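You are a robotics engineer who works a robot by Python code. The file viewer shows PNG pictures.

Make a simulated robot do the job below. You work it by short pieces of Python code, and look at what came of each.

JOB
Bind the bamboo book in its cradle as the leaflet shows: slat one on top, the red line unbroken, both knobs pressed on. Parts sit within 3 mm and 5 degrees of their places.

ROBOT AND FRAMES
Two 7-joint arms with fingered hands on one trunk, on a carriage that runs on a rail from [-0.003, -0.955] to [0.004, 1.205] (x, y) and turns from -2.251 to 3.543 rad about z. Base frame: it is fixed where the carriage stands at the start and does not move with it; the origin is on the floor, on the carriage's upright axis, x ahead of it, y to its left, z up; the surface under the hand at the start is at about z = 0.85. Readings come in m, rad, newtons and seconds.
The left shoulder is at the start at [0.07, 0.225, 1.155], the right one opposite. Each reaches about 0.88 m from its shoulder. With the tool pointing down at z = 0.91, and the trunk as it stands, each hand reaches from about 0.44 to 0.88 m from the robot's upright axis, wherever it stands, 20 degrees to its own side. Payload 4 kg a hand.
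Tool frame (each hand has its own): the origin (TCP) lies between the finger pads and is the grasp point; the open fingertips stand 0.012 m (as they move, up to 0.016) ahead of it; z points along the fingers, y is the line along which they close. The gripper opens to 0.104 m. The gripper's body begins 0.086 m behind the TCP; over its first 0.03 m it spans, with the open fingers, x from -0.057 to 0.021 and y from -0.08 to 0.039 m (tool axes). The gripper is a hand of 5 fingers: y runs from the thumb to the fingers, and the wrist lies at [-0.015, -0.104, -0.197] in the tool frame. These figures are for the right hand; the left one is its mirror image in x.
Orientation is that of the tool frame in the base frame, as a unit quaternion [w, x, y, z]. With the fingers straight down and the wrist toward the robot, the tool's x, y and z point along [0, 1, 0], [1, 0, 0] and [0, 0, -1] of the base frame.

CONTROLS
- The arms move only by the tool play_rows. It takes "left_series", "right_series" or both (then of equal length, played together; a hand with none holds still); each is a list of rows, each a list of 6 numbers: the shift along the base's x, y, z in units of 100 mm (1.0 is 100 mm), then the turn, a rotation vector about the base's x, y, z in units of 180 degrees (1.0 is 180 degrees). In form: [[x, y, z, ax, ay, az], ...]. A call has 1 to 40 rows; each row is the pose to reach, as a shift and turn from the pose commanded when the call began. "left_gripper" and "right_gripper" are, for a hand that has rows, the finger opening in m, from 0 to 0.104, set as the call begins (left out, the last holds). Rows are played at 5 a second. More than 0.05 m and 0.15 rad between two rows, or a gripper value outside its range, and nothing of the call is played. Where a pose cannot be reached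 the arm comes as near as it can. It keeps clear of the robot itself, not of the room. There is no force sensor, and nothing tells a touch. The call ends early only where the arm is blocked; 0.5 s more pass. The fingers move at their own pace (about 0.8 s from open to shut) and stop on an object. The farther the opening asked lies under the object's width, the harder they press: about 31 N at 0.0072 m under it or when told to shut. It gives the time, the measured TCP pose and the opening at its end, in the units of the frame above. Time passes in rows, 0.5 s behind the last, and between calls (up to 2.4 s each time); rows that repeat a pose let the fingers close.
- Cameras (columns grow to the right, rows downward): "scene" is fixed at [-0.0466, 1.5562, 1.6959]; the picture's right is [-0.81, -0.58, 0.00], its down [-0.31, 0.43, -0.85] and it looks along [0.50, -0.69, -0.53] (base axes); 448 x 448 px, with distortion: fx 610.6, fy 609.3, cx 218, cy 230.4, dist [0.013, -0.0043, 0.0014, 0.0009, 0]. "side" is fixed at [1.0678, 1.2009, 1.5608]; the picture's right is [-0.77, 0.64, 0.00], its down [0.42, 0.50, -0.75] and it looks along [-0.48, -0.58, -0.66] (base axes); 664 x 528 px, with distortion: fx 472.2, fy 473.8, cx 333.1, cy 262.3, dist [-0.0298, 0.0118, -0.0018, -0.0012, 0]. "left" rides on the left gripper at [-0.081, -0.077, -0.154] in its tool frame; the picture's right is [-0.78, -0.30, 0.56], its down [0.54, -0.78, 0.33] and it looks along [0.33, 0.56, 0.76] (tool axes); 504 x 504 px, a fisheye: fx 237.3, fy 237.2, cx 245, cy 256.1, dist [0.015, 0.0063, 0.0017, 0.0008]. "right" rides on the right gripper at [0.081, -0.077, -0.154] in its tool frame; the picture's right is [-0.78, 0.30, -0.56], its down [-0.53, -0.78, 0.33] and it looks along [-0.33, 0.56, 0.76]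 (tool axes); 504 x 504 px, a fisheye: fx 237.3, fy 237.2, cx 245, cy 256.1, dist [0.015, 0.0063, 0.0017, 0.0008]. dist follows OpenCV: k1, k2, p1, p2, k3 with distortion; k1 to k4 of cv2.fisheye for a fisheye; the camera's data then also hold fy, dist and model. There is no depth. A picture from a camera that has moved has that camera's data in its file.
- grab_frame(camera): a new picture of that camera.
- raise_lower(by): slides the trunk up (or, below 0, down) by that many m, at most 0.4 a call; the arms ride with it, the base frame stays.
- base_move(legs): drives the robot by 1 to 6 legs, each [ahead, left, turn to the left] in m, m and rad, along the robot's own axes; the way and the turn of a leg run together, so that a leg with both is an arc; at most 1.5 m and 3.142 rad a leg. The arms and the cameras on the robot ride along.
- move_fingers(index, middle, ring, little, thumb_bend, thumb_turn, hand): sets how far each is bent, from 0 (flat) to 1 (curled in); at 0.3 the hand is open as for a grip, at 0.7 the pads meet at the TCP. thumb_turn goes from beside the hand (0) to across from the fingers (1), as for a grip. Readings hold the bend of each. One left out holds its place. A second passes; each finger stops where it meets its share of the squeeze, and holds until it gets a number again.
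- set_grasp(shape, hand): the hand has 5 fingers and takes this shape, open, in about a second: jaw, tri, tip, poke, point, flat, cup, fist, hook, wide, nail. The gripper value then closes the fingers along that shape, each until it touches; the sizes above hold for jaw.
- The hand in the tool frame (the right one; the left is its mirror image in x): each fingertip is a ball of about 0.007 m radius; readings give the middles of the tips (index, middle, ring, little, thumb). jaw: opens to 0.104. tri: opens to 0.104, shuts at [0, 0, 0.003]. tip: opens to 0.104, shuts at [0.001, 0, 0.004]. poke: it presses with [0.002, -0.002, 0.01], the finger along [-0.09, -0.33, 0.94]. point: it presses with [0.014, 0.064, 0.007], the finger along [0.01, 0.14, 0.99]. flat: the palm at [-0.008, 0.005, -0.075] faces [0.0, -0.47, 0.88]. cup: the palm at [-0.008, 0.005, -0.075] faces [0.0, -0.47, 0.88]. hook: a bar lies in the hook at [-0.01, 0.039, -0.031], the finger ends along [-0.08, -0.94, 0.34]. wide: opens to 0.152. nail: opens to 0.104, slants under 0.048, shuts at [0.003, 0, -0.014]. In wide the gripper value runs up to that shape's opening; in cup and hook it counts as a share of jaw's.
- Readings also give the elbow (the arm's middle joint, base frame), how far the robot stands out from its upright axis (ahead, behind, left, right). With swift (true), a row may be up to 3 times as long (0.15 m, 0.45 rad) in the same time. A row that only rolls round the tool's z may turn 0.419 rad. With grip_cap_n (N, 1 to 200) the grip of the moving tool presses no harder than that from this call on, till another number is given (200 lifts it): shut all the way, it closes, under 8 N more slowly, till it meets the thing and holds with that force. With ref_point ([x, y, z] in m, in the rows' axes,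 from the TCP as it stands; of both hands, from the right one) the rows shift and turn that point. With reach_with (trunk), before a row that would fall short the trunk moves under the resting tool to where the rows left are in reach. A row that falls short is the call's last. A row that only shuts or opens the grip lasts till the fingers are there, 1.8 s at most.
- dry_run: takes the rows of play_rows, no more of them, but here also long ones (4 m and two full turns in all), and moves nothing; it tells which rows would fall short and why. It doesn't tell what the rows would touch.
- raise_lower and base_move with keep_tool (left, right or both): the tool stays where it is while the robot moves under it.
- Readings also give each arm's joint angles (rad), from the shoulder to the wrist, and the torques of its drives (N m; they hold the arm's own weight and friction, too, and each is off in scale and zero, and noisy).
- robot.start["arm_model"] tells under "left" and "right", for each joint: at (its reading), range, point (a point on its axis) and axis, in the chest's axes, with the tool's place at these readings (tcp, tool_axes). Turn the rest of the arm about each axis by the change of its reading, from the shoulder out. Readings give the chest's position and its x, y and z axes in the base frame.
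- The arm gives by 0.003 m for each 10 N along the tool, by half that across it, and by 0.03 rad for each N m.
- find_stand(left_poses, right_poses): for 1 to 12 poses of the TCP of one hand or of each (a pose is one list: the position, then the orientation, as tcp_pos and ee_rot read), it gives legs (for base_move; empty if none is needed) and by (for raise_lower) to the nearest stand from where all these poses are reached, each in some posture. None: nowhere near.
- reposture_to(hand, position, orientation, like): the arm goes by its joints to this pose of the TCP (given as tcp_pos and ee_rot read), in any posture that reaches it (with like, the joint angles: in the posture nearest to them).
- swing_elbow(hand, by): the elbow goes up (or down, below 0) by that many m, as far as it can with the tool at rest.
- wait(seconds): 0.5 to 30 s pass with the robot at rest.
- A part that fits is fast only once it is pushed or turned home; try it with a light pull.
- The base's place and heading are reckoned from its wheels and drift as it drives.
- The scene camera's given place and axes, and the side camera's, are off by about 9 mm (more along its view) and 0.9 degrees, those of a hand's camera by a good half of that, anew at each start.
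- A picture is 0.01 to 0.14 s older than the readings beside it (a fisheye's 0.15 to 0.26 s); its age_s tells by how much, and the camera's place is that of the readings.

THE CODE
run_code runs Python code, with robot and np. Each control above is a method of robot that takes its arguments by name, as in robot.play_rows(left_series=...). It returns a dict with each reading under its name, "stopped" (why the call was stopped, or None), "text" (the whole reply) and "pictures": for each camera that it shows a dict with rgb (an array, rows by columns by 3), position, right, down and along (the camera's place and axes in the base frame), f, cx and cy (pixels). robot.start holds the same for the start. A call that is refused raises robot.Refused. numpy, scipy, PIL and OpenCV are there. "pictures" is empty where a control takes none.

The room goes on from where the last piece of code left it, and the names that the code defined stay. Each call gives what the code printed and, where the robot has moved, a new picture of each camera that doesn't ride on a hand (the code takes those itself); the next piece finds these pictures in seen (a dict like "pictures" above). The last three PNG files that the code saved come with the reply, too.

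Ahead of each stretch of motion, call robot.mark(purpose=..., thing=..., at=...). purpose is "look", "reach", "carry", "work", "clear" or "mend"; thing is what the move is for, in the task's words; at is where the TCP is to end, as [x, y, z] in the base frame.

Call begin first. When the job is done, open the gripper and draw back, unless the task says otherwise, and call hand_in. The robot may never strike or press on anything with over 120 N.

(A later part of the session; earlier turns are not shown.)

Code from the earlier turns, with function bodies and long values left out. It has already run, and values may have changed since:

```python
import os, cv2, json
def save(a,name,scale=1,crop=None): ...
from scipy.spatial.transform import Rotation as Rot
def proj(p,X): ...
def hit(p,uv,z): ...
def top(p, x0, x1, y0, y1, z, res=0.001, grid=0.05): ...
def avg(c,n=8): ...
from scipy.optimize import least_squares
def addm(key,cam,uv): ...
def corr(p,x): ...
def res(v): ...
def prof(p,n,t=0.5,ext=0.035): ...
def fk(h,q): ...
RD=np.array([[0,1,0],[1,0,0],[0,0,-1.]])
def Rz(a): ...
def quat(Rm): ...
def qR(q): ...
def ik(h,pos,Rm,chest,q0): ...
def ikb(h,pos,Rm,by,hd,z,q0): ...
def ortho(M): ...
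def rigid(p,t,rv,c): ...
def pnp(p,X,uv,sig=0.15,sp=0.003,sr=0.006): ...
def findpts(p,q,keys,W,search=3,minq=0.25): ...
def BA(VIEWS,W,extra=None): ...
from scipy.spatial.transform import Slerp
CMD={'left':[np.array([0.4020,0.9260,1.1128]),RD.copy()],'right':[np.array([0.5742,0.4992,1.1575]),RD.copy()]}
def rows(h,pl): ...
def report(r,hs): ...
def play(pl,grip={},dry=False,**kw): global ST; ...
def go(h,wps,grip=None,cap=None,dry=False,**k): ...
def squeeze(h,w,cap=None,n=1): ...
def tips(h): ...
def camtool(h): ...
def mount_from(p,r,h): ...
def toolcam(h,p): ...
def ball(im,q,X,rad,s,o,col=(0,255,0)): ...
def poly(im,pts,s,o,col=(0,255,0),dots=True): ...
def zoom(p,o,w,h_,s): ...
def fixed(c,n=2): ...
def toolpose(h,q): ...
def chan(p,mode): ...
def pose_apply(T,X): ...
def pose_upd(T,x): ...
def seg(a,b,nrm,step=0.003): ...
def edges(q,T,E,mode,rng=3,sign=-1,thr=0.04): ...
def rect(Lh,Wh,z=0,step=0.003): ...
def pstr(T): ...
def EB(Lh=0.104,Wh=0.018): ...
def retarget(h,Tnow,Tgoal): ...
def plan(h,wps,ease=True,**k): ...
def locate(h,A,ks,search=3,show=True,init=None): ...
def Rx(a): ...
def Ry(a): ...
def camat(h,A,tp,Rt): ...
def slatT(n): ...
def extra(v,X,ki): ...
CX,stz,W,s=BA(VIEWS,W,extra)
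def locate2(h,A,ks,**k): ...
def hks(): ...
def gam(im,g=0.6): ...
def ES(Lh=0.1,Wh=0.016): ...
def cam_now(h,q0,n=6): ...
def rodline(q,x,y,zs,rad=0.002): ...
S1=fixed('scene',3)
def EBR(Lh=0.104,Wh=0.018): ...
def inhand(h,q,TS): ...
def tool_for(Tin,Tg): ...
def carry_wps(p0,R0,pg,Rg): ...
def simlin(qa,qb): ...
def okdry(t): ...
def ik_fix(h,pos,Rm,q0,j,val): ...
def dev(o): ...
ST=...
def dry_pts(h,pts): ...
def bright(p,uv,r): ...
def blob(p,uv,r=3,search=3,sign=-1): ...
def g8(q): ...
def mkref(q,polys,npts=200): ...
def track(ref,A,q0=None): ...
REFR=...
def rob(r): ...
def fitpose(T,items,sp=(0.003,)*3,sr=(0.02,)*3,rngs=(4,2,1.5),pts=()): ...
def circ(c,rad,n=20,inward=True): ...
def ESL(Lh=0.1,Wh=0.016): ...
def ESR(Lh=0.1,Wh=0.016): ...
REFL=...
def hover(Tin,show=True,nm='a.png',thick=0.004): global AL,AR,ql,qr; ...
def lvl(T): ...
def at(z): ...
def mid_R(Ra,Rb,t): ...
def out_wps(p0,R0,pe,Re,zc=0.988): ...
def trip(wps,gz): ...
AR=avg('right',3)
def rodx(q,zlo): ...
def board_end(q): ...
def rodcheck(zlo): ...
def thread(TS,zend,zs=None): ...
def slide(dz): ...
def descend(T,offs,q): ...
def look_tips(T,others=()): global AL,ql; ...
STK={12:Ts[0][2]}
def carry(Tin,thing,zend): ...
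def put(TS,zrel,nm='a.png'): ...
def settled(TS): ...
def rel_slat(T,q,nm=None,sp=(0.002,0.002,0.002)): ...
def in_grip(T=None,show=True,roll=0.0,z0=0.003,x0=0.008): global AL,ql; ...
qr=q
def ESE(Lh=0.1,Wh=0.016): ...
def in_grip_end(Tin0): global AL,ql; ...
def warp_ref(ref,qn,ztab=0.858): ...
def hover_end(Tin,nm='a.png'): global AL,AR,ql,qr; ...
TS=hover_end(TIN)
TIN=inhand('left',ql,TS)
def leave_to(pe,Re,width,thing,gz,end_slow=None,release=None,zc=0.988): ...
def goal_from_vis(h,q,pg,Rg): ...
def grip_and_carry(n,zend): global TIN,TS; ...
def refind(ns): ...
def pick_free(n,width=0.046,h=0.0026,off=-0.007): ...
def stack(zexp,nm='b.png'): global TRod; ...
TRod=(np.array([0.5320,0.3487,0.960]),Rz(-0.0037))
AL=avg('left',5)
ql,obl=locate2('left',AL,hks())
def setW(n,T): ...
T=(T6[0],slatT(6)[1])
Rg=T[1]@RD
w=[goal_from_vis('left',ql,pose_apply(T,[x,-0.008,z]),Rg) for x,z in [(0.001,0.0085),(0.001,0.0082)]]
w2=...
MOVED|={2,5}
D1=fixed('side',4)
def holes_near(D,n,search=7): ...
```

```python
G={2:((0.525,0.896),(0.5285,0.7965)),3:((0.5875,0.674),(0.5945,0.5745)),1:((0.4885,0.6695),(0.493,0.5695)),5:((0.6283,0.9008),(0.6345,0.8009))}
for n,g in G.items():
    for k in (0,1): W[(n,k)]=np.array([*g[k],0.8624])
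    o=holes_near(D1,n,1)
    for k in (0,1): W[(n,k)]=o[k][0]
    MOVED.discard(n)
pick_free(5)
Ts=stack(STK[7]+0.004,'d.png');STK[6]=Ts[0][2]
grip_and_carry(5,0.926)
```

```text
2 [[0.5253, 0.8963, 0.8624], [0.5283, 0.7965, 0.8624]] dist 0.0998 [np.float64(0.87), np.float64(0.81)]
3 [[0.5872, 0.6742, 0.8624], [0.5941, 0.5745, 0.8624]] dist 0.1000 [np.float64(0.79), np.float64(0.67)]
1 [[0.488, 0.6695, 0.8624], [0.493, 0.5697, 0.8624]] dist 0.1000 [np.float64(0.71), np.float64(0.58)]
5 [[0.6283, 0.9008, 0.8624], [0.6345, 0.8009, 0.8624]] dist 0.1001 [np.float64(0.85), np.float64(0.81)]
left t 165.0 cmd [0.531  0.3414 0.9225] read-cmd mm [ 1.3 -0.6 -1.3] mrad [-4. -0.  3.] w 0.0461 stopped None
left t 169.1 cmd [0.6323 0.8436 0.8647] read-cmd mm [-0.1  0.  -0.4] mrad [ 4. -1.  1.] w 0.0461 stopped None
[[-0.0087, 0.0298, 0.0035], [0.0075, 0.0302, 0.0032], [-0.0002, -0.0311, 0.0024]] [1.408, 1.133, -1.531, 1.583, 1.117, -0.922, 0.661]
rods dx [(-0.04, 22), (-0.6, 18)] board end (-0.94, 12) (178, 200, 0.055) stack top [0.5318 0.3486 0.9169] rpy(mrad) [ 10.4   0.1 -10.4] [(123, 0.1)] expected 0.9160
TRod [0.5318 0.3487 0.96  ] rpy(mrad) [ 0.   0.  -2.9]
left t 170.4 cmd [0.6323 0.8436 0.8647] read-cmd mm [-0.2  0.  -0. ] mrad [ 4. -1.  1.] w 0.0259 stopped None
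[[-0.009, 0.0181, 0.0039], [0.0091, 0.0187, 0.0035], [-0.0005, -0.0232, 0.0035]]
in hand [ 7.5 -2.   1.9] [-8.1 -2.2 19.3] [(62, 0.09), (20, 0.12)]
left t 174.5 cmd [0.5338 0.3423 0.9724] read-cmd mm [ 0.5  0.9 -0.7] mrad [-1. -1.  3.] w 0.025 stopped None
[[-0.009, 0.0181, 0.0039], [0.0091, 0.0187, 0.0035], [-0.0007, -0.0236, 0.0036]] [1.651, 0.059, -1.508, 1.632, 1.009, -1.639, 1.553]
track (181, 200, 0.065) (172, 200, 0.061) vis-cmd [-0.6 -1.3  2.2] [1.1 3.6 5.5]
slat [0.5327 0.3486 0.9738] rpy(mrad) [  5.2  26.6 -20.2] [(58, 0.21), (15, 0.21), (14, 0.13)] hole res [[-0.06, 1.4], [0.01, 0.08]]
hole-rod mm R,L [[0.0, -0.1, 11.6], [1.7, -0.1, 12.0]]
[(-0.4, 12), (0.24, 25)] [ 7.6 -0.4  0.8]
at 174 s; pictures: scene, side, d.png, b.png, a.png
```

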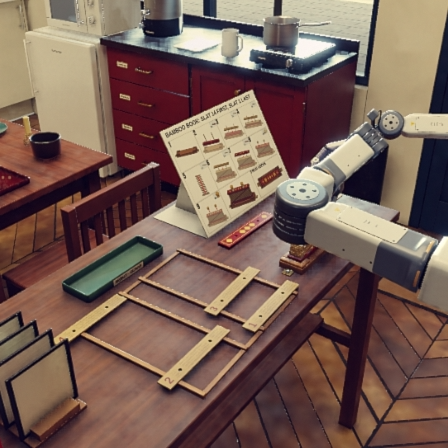

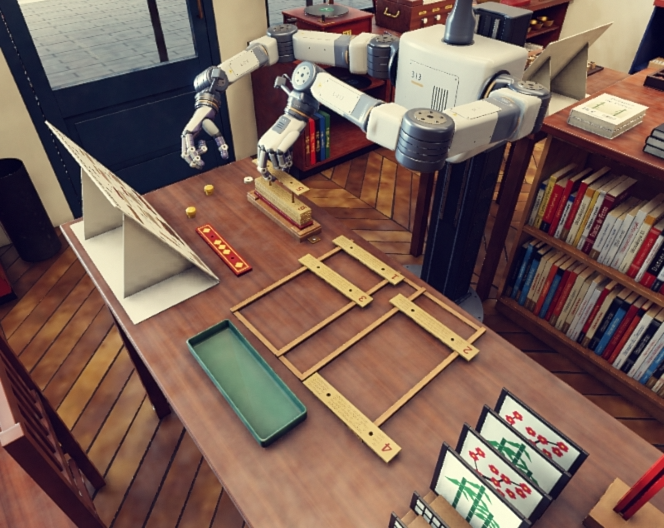

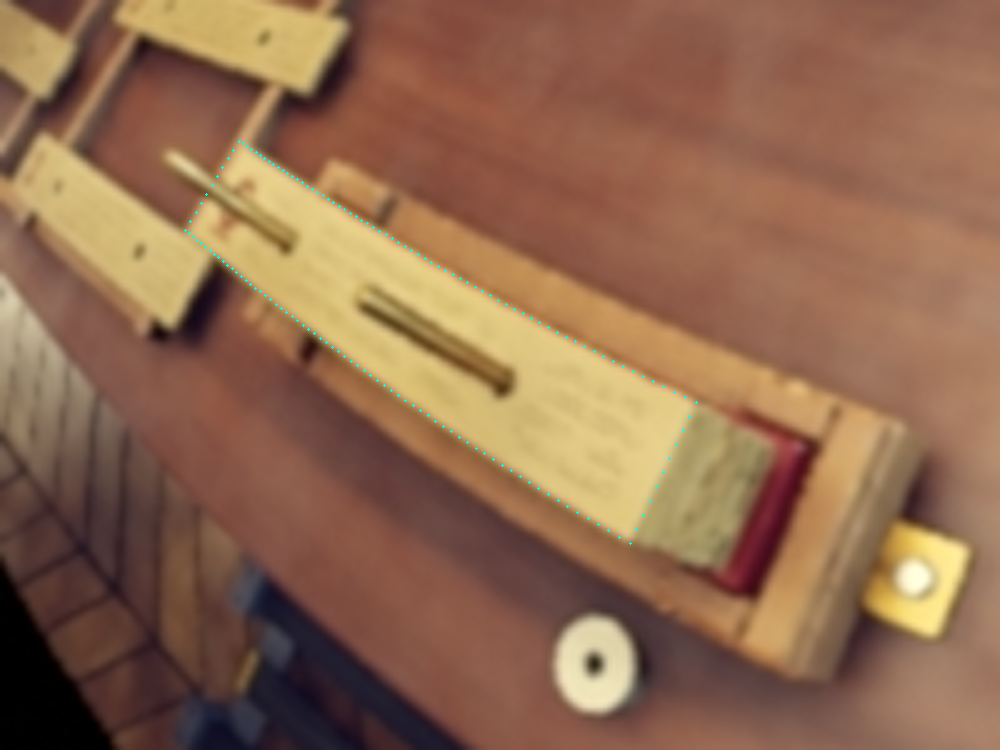

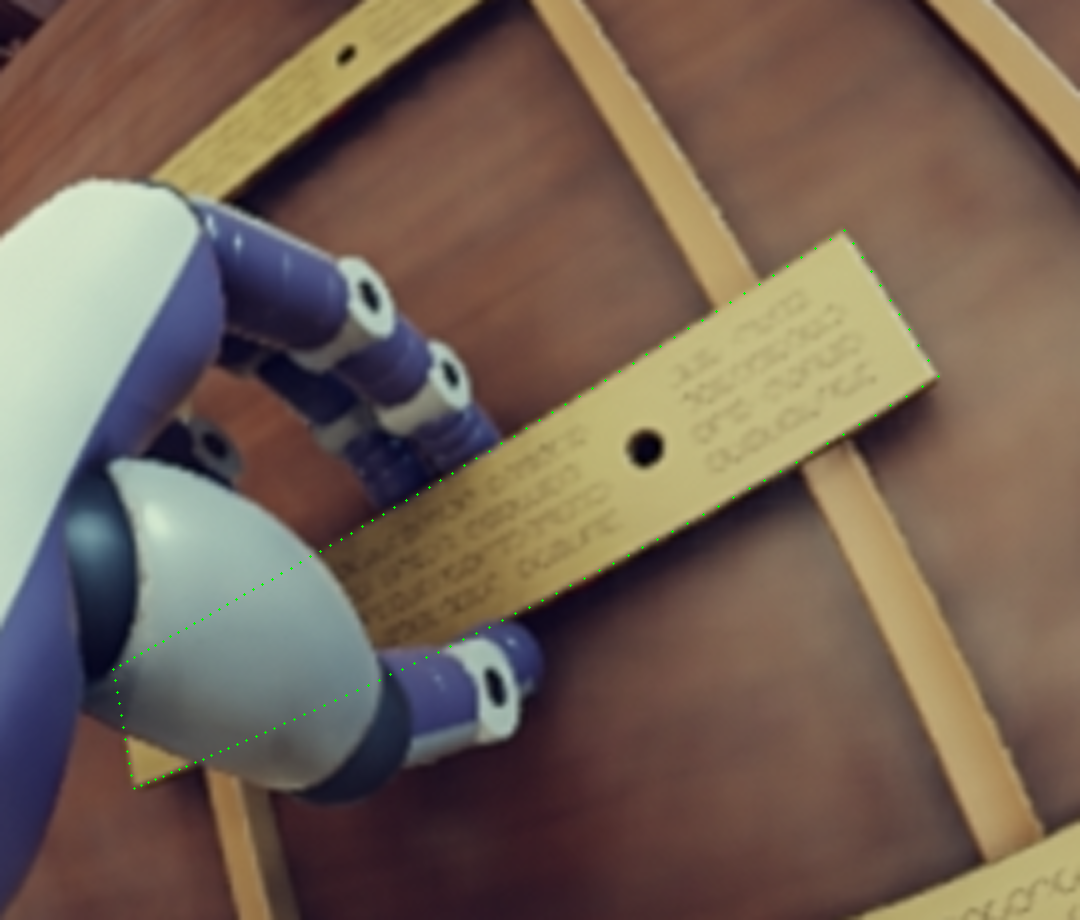

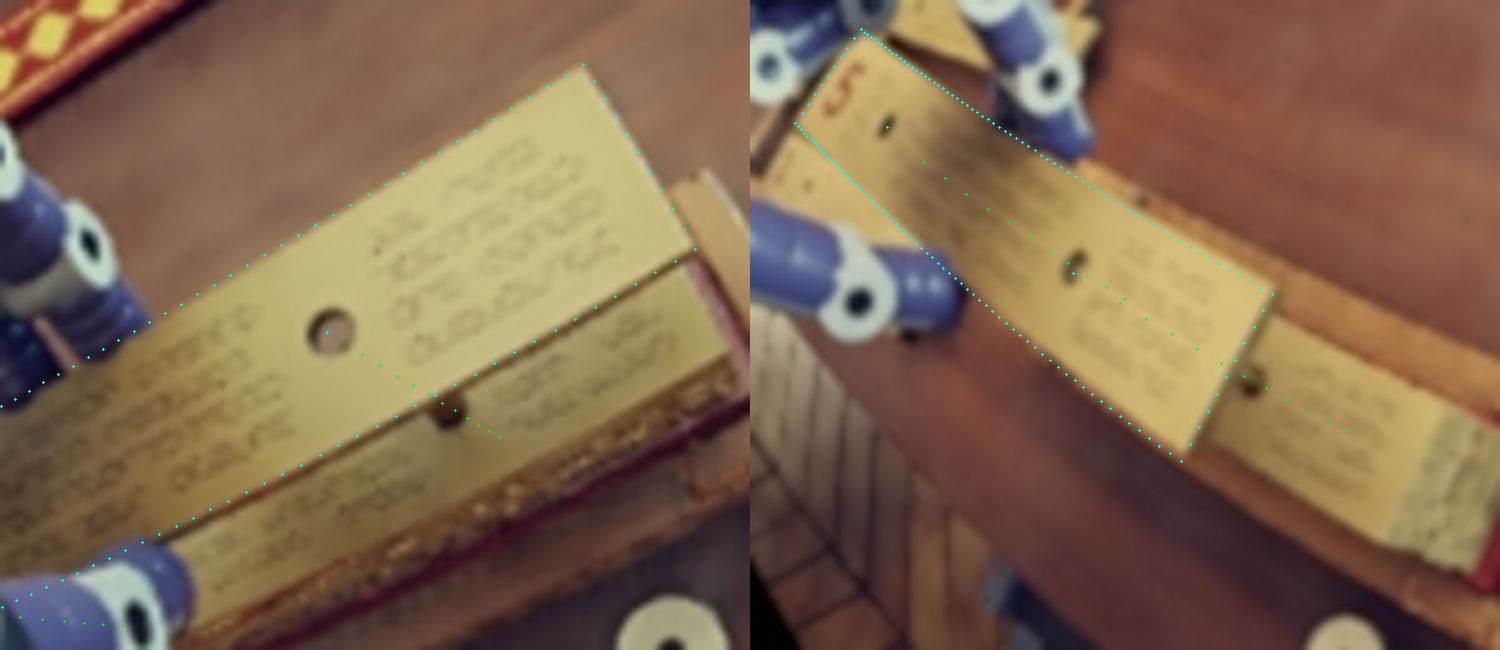

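```python
for i in range(2):
    TS=hover(TIN,show=(i==1));print((inhand('left',ql,TS)[0]*1000).round(1))
Ti2=in_grip(show=False)
print([robot.grab_frame(camera='left')['pictures']['left'].get('age_s') for i in range(4)])
```

```text
track (180, 200, 0.066) (172, 200, 0.061) vis-cmd [-0.6 -1.4  2.2] [1.2 3.3 5.6]
slat [0.5327 0.3485 0.9738] rpy(mrad) [  5.1  26.6 -20.5] [(58, 0.21), (15, 0.21), (14, 0.13)] hole res [[-0.06, 1.42], [0.01, 0.08]]
hole-rod mm R,L [[-0.0, -0.2, 11.6], [1.7, -0.2, 12.1]]
[ 7.6 -0.4  0.7]
track (180, 200, 0.066) (173, 200, 0.06) vis-cmd [-0.6 -1.4  2.2] [1.2 3.3 5.6]
slat [0.5327 0.3485 0.9738] rpy(mrad) [  5.3  27.9 -20.4] [(58, 0.21), (15, 0.2), (14, 0.15)] hole res [[-0.07, 1.43], [0.01, 0.08]]
hole-rod mm R,L [[-0.0, -0.2, 11.6], [1.7, -0.2, 12.1]]
[ 7.6 -0.4  0.7]
in hand [ 7.4 -0.3  3.2] [ 0.8  1.8 30.5] [(62, 0.06), (20, 0.42)]
[0.218, 0.218, 0.218, 0.218]
at 174 s; pictures: a.png
```

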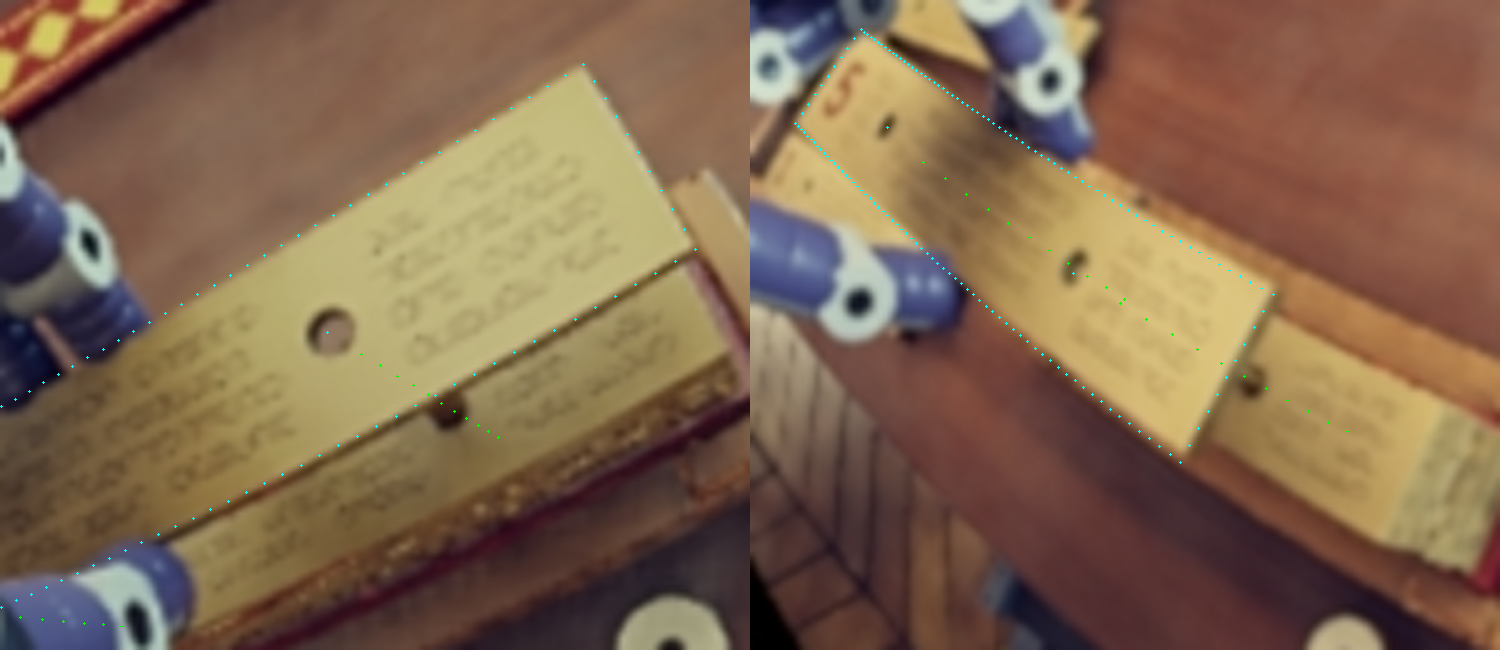

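```python
r=put(TS,0.9165+0.004+0.004)
D1=fixed('side',4)
save(top(D1,0.72,0.88,0.76,1.02,0.860,res=0.00025),'b.png')
print(pstr(slatT(4)),W[(4,0)],W[(4,1)])
S1=fixed('scene',4);save(zoom(S1,(30,265),140,110,7),'c.png')
```

```text
left t 176.3 cmd [0.533  0.3433 0.9506] read-cmd mm [-0.1  0.3  0.5] mrad [-3. -4. -2.] w 0.0175 stopped None
track (175, 200, 0.078) (174, 200, 0.056) vis-cmd [-0.3 -0.9 -0.2] [-0.7 -1.3  0.9]
slat [0.5366 0.3472 0.9573] rpy(mrad) [  51.    12.3 -169.1] [(21, 0.64), (15, 0.25)] hole res [[-0.0, -0.03], [-0.0, 0.02]]
hole-rod mm R,L [[-3.5, -0.6, -7.1], [13.1, -2.2, -2.2]]
change in hand [-1.7  5.2 -5.6] [-15.  50. 167.]
Traceback (most recent call last):
  File "code92", line 1, in <module>
    r=put(TS,0.9165+0.004+0.004)
  File "code65", line 12, in put
    assert ez<0.003 and H.max()<0.9605 and abs(dv[1])<0.035,'not threaded'
           ^^^^^^^^^^^^^^^^^^^^^^^^^^^^^^^^^^^^^^^^^^^^^^^^
AssertionError: not threaded
at 176 s; pictures: scene, side, a.png
```

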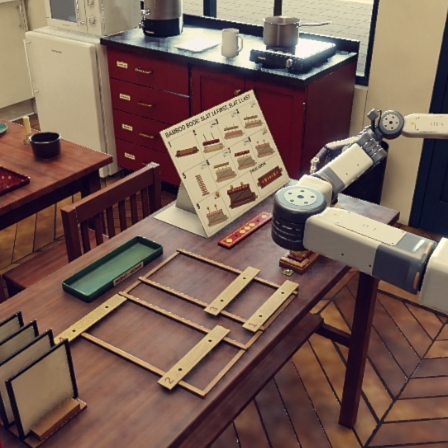

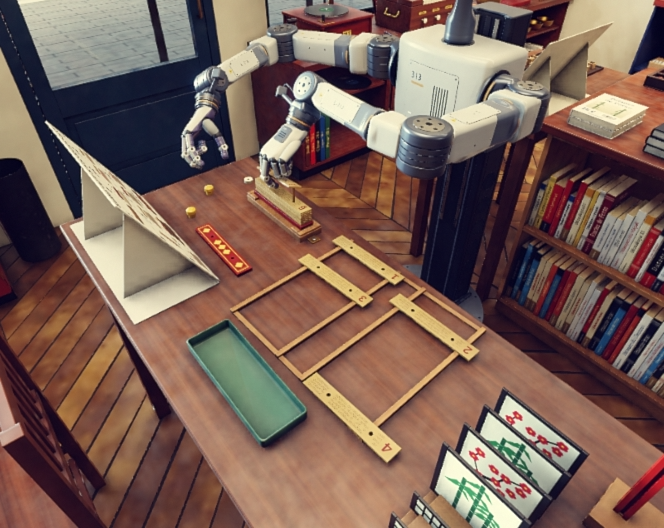

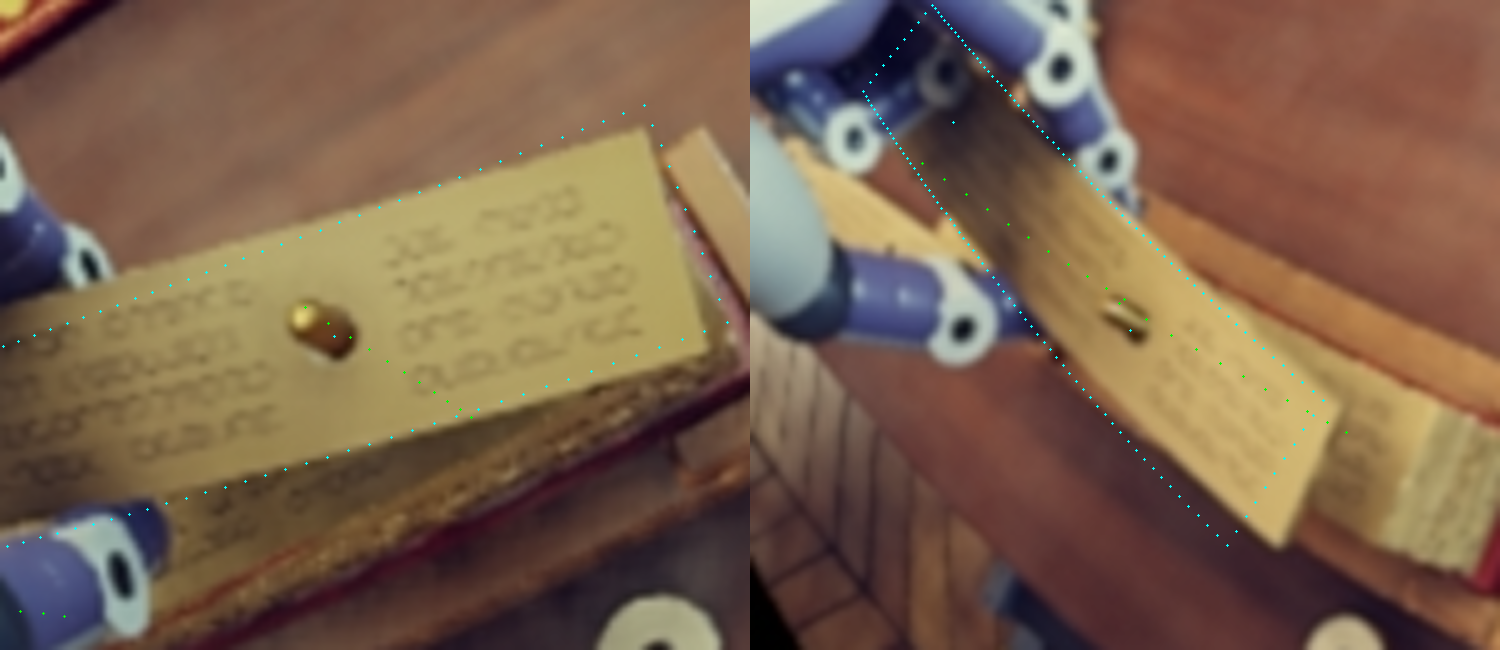

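```python
print(tips('left').tolist(),ST['left_gripper_width'],ST['left_joint torques'])
D1=fixed('side',4);S1=fixed('scene',4)
save(np.hstack([zoom(ql,(120,150),300,300,3),zoom(qr,(0,220),200,200,4.5)]),'a.png')
save(zoom(D1,(235,130),100,115,9),'b.png')
print([k for k in ST.keys()])
```

```text
[[-0.0075, 0.0121, 0.0024], [0.0091, 0.0142, 0.0026], [0.0247, -0.0037, -0.065], [0.0366, -0.0054, -0.0693], [0.0004, -0.0163, 0.0016]] 0.0175 [16.5, 0.13, 7.14, 0.15, -0.66, 0.15, 0.02]
['stopped', 'text', 't', 'left_tcp_pos', 'left_ee_rot', 'left_gripper_width', 'left_shape', 'left_bend', 'left_fingertips', 'left_joint angles', 'left_joint torques', 'left_elbow', 'right_tcp_pos', 'right_ee_rot', 'right_gripper_width', 'right_shape', 'right_bend', 'right_fingertips', 'right_joint angles', 'right_joint torques', 'right_elbow', "left joints allow a turn about the tool's z of", 'trunk travel left (down, up)', 'robot x, y, heading', 'stands out', 'chest position', 'chest axes', 'pictures']
at 176 s; pictures: a.png, b.png
```

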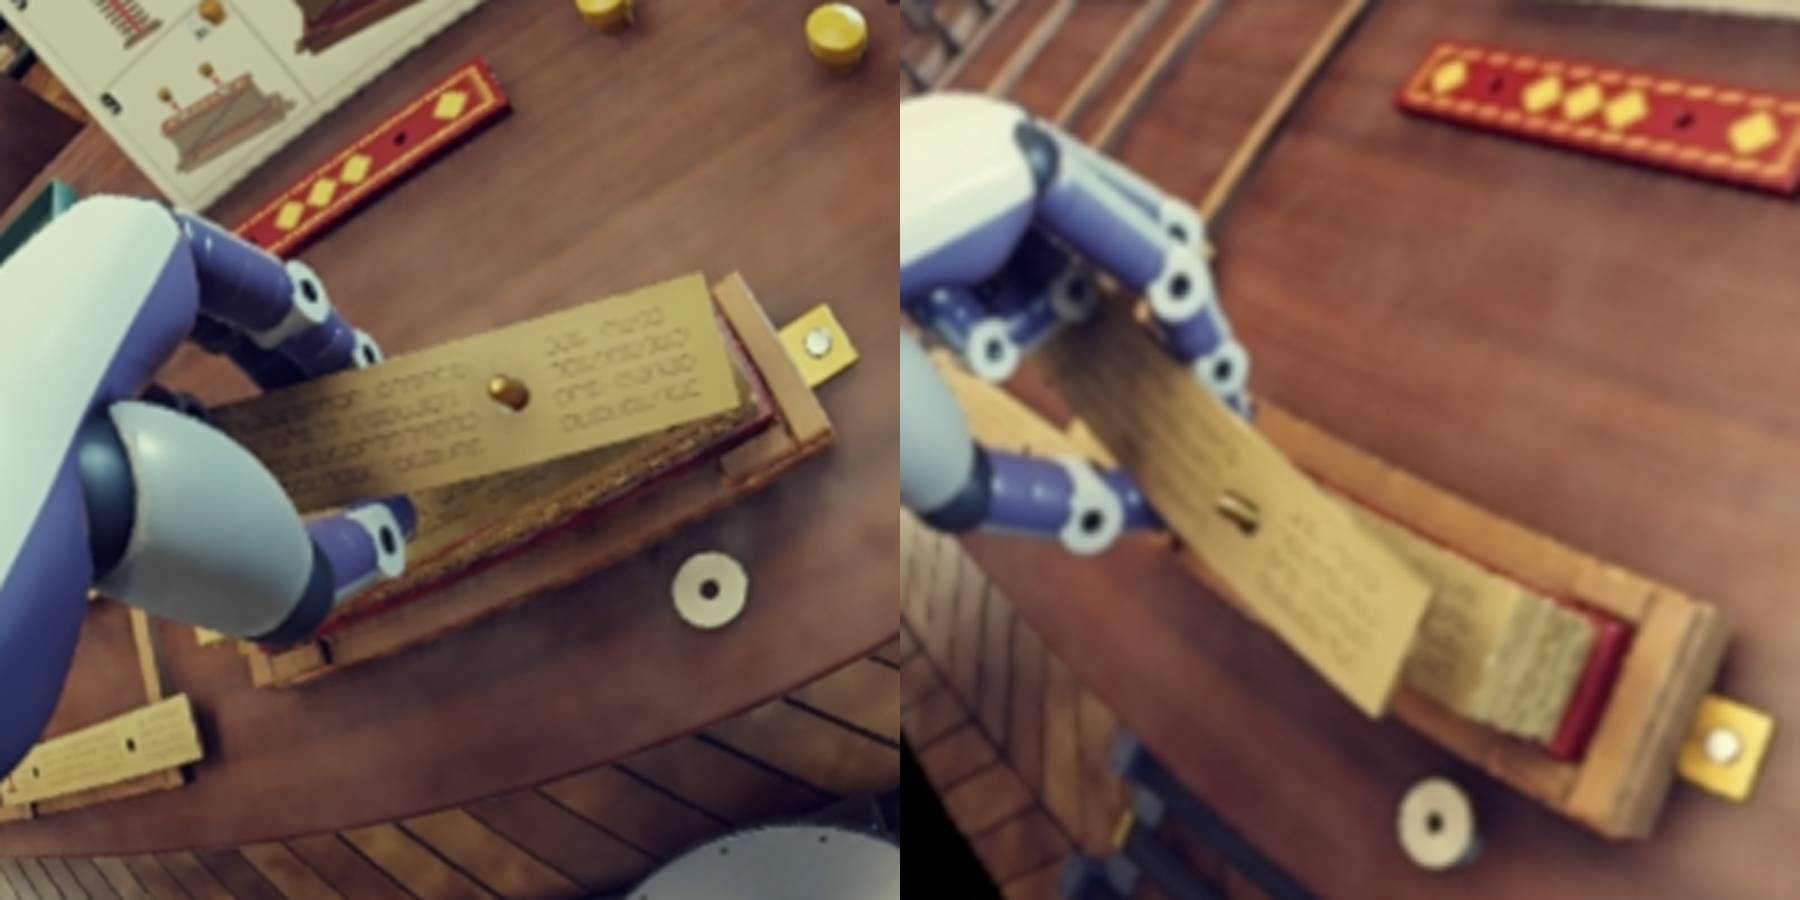

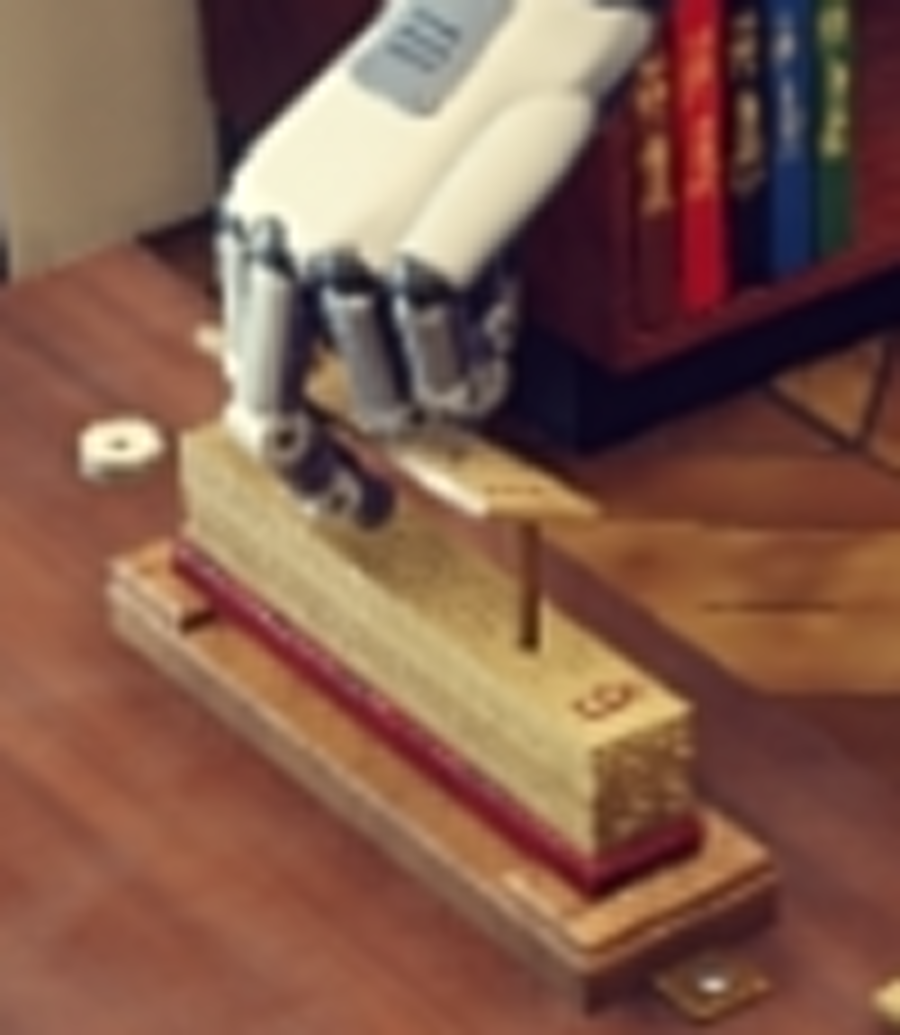

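```python
def zp(u,v,o,s): return np.array([(u+.5)/s-.5+o[0],(v+.5)/s-.5+o[1]])
obs=[(ql,[0.016,-0.1,0],zp(643,128,(225,215),5)),(ql,[-0.016,-0.1,0],zp(708,347,(225,215),5)),
     (qr,[0.016,-0.1,0],zp(590,405,(0,270),5)),(qr,[-0.016,-0.1,0],zp(533,545,(0,270),5)),
     (D1,[0.016,0.1,0],zp(487,505,(235,130),9)),(D1,[-0.016,0.1,0],zp(602,510,(235,130),9))]
T0=(np.array([0.537,0.347,0.965]),Rz(-0.17)@Rx(0.25))
f=lambda x: np.concatenate([proj(q,pose_apply(pose_upd(T0,x),X))-uv for q,X,uv in obs])
x=least_squares(f,np.zeros(6),x_scale=0.01).x;Tm=pose_upd(T0,x);print(pstr(Tm),f(x).round(1))
E1=seg([-.016,-0.097,0],[-.016,-0.02,0],[-1,0,0])+seg([.016,-0.097,0],[.016,-0.01,0],[1,0,0])+seg([-.013,-.1,0],[.013,-.1,0],[0,-1,0],0.002)
Tm,info,M=fitpose(Tm,[(ql,E1,'slat',-1),(qr,seg([-.016,-0.097,0],[-.016,0.03,0],[-1,0,0]),'slat',-1)],sp=(0.003,)*3,sr=(0.05,)*3,rngs=(2.5,1.5),pts=[(q,X,uv,0.3) for q,X,uv in obs])
print(pstr(Tm),info)
print('holes',pose_apply(Tm,[[0,-0.05,-0.002],[0,0.05,-0.002]]).round(4),'rods',pose_apply(TRod,[[0,-0.05,0],[0,0.05,0]]).round(4))
a,b=toolpose('left',ql);tp=a+tips('left')@b.T
print('tips world',tp.round(4));print('tips in slat',((tp-Tm[0])@Tm[1]*1000).round(1));print('rod tips in slat',((pose_apply(TRod,[[0,-0.05,0],[0,0.05,0]])-Tm[0])@Tm[1]*1000).round(1))
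ims=[]
for q,o,w,h_,s in ((ql,(170,200),225,200,4),(qr,(0,240),150,160,5),(D1,(245,150),75,80,10)):
    im=zoom(q,o,w,h_,s);poly(im,proj(q,pose_apply(Tm,rect(0.1,0.016)+[[0,0.05,0],[0,-0.05,0]])),s,o,(0,255,255))
    poly(im,proj(q,pose_apply(TRod,[[0,y,-z] for z in np.arange(0,0.0421,0.004) for y in(-.05,.05)])),s,o)
    for t_ in tp: ball(im,q,t_,0.007,s,o,(255,0,0))
    ims.append(im[:800])
save(np.hstack(ims),'a.png')
```

```text
[0.5369 0.3468 0.9647] rpy(mrad) [ 215.5 -354.4 -199.4] [-0.2 -0.5 -0.2  0.3  0.3  0.2 -0.1  0.3  0.  -0.2  0.1  0.2]
[0.5372 0.3466 0.9653] rpy(mrad) [ 216.5 -334.4 -203.2] [(67, 0.21), (27, 0.3)]
holes [[0.5299 0.2991 0.9513]
 [0.5459 0.3948 0.9755]] rods [[0.5316 0.2987 0.96  ]
 [0.5319 0.3987 0.96  ]]
tips world [[0.545  0.3354 0.948 ]
 [0.5465 0.352  0.9477]
 [0.528  0.3673 1.0152]
 [0.5259 0.3792 1.0195]
 [0.5163 0.3423 0.9487]]
tips in slat [[  4.6 -13.7 -16.6]
 [  2.1   2.4 -20.3]
 [  1.8  30.5  45.6]
 [ -1.6  42.5  48.2]
 [-23.3 -11.5  -7.3]]
rod tips in slat [[  4.4 -48.    5.5]
 [-18.6  47.7 -12.2]]
at 176 s; pictures: none, as the robot has not moved
```

```python
print(os.getcwd(),[i.shape for i in ims])
save(ims[0],'a.png');save(np.hstack(ims[1:]),'b.png')
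```

```text
/workdir/runs/start0 [(800, 900, 3), (800, 750, 3), (800, 750, 3)]
at 176 s; pictures: a.png, b.png
```

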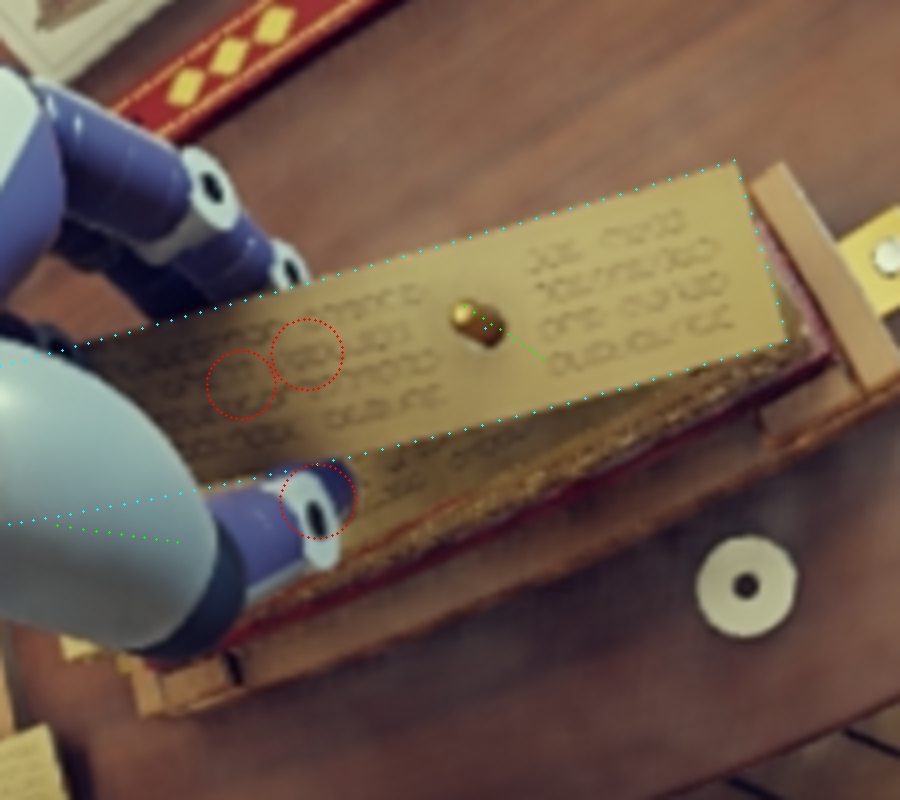

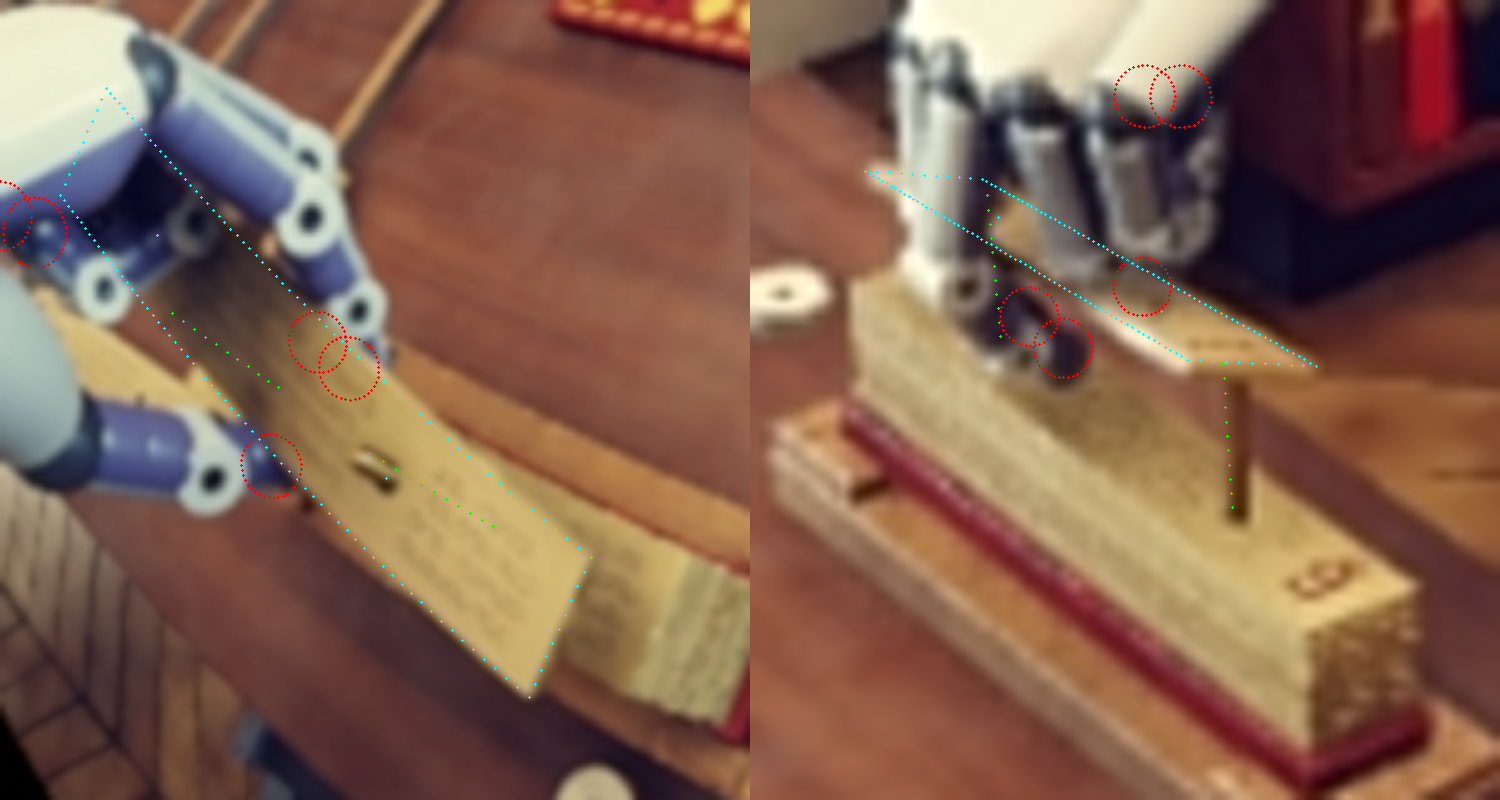

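```python
def about_hole(Tcur,hole_goal,Rgoal,n,hl=(0,-0.05,-0.002)):
    h0=pose_apply(Tcur,hl);S=Slerp([0,1],Rot.from_matrix([Tcur[1],Rgoal]));out=[]
    for t in np.linspace(0,1,n+1)[1:]:
        s=t*t*(3-2*t)*0.6+0.4*t;Rs=S(s).as_matrix();h=h0+(np.array(hole_goal)-h0)*min(1,1.5*s)
        out.append(retarget('left',Tcur,(h-Rs@np.array(hl),Rs)))
    return out
hg=pose_apply(TRod,[0,-0.05,0]);hg[2]=0.9525
w=about_hole(Tm,hg+[-0.0004,0.0002,0],TRod[1]@Rx(0.18)@Ry(-0.03),10)
print(w[-1][0],Rot.from_matrix(w[-1][1]@RD.T).as_rotvec())
w_end=about_hole(Tm,hg,TRod[1],10)
print(dry_pts('left',w));print(dry_pts('left',w+[w_end[-1],(w_end[-1][0]-[0,0,0.01],w_end[-1][1])]))
```

```text
[0.52404634 0.34259748 0.95056182] [-0.03993769  0.28541817  0.25612086]
every row is in reach
left fingertips at the last pose, as now bent (base frame): [[0.536, 0.338, 0.944], [0.534, 0.354, 0.943], [0.531, 0.371, 1.014], [0.528, 0.382, 1.019], [0.508, 0.339, 0.953]]
every row is in reach
left fingertips at the last pose, as now bent (base frame): [[0.536, 0.335, 0.927], [0.533, 0.352, 0.923], [0.533, 0.38, 0.99], [0.53, 0.393, 0.993], [0.509, 0.338, 0.936]]
at 176 s; pictures: scene, side
```

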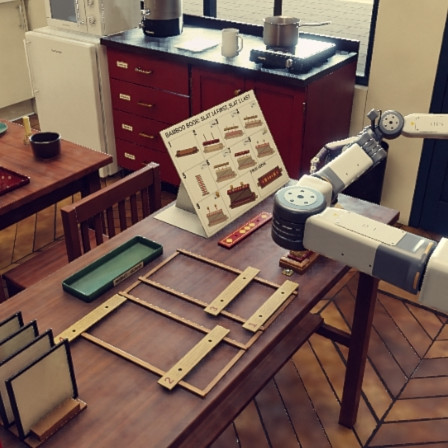

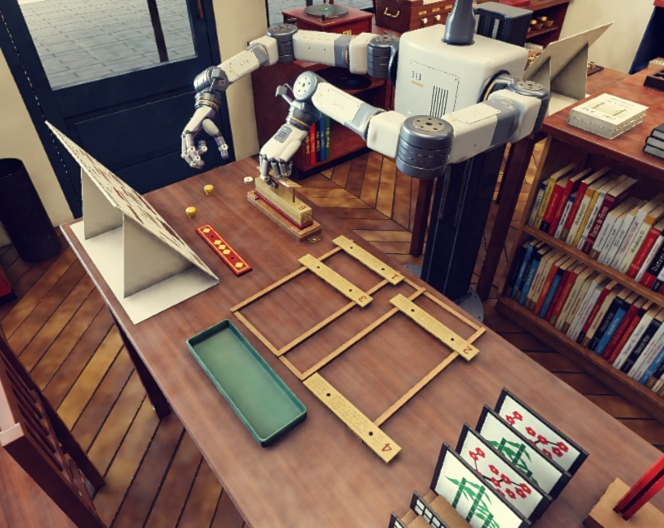

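```python
Tin5=inhand('left',ql,Tm)
robot.mark(purpose="mend",thing="slat 5, caught askew on one rod",at=list(map(float,w[-1][0])))
r=play({'left':w+[w[-1]]});print(tips('left')[[0,1,4]].tolist())
def look5(Tin):
    global ql,qr,AL,AR,D1
    AL=avg('left',5);AR=avg('right',4);D1=fixed('side',3)
    q0=camat('left',AL,*CMD['left']);qr,ir=track(REFR,AR)
    ql,il=track(warp_ref(REFL,q0),AL,q0);a,b=toolpose('left',ql)
    print('track',il,ir,'vis-cmd',((a-CMD['left'][0])*1000).round(1),(Rot.from_matrix(b@CMD['left'][1].T).as_rotvec()*1000).round(1))
    return (a+b@Tin[0],b@Tin[1])
def show5(Tm):
    ims=[]
    for q,o,w_,h_,s in ((ql,(170,200),225,200,4),(qr,(0,240),150,160,5),(D1,(245,150),75,80,10)):
        im=zoom(q,o,w_,h_,s);poly(im,proj(q,pose_apply(Tm,rect(0.1,0.016)+[[0,0.05,0],[0,-0.05,0]])),s,o,(0,255,255))
        poly(im,proj(q,pose_apply(TRod,[[0,y,-z] for z in np.arange(0,0.0421,0.004) for y in(-.05,.05)])),s,o)
        ims.append(im[:800])
    save(ims[0],'a.png');save(np.hstack(ims[1:]),'b.png')
Tp=look5(Tin5);print(pstr(Tp));show5(Tp)
```

```text
left t 179.1 cmd [0.524  0.3426 0.9506] read-cmd mm [0.2 0.3 1.4] mrad [ 4. -5. -5.] w 0.0059 stopped None
[[-0.0085, 0.0055, 0.003], [0.0087, 0.0034, 0.0012], [-0.0002, -0.0067, 0.0014]]
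track (89, 126, 0.104) (174, 200, 0.059) vis-cmd [ 0.8 -1.1  2.2] [ 5.   0.4 -3.3]
[0.5323 0.3475 0.9658] rpy(mrad) [185.  -28.8 -10.2]
at 179 s; pictures: scene, side, a.png, b.png
```

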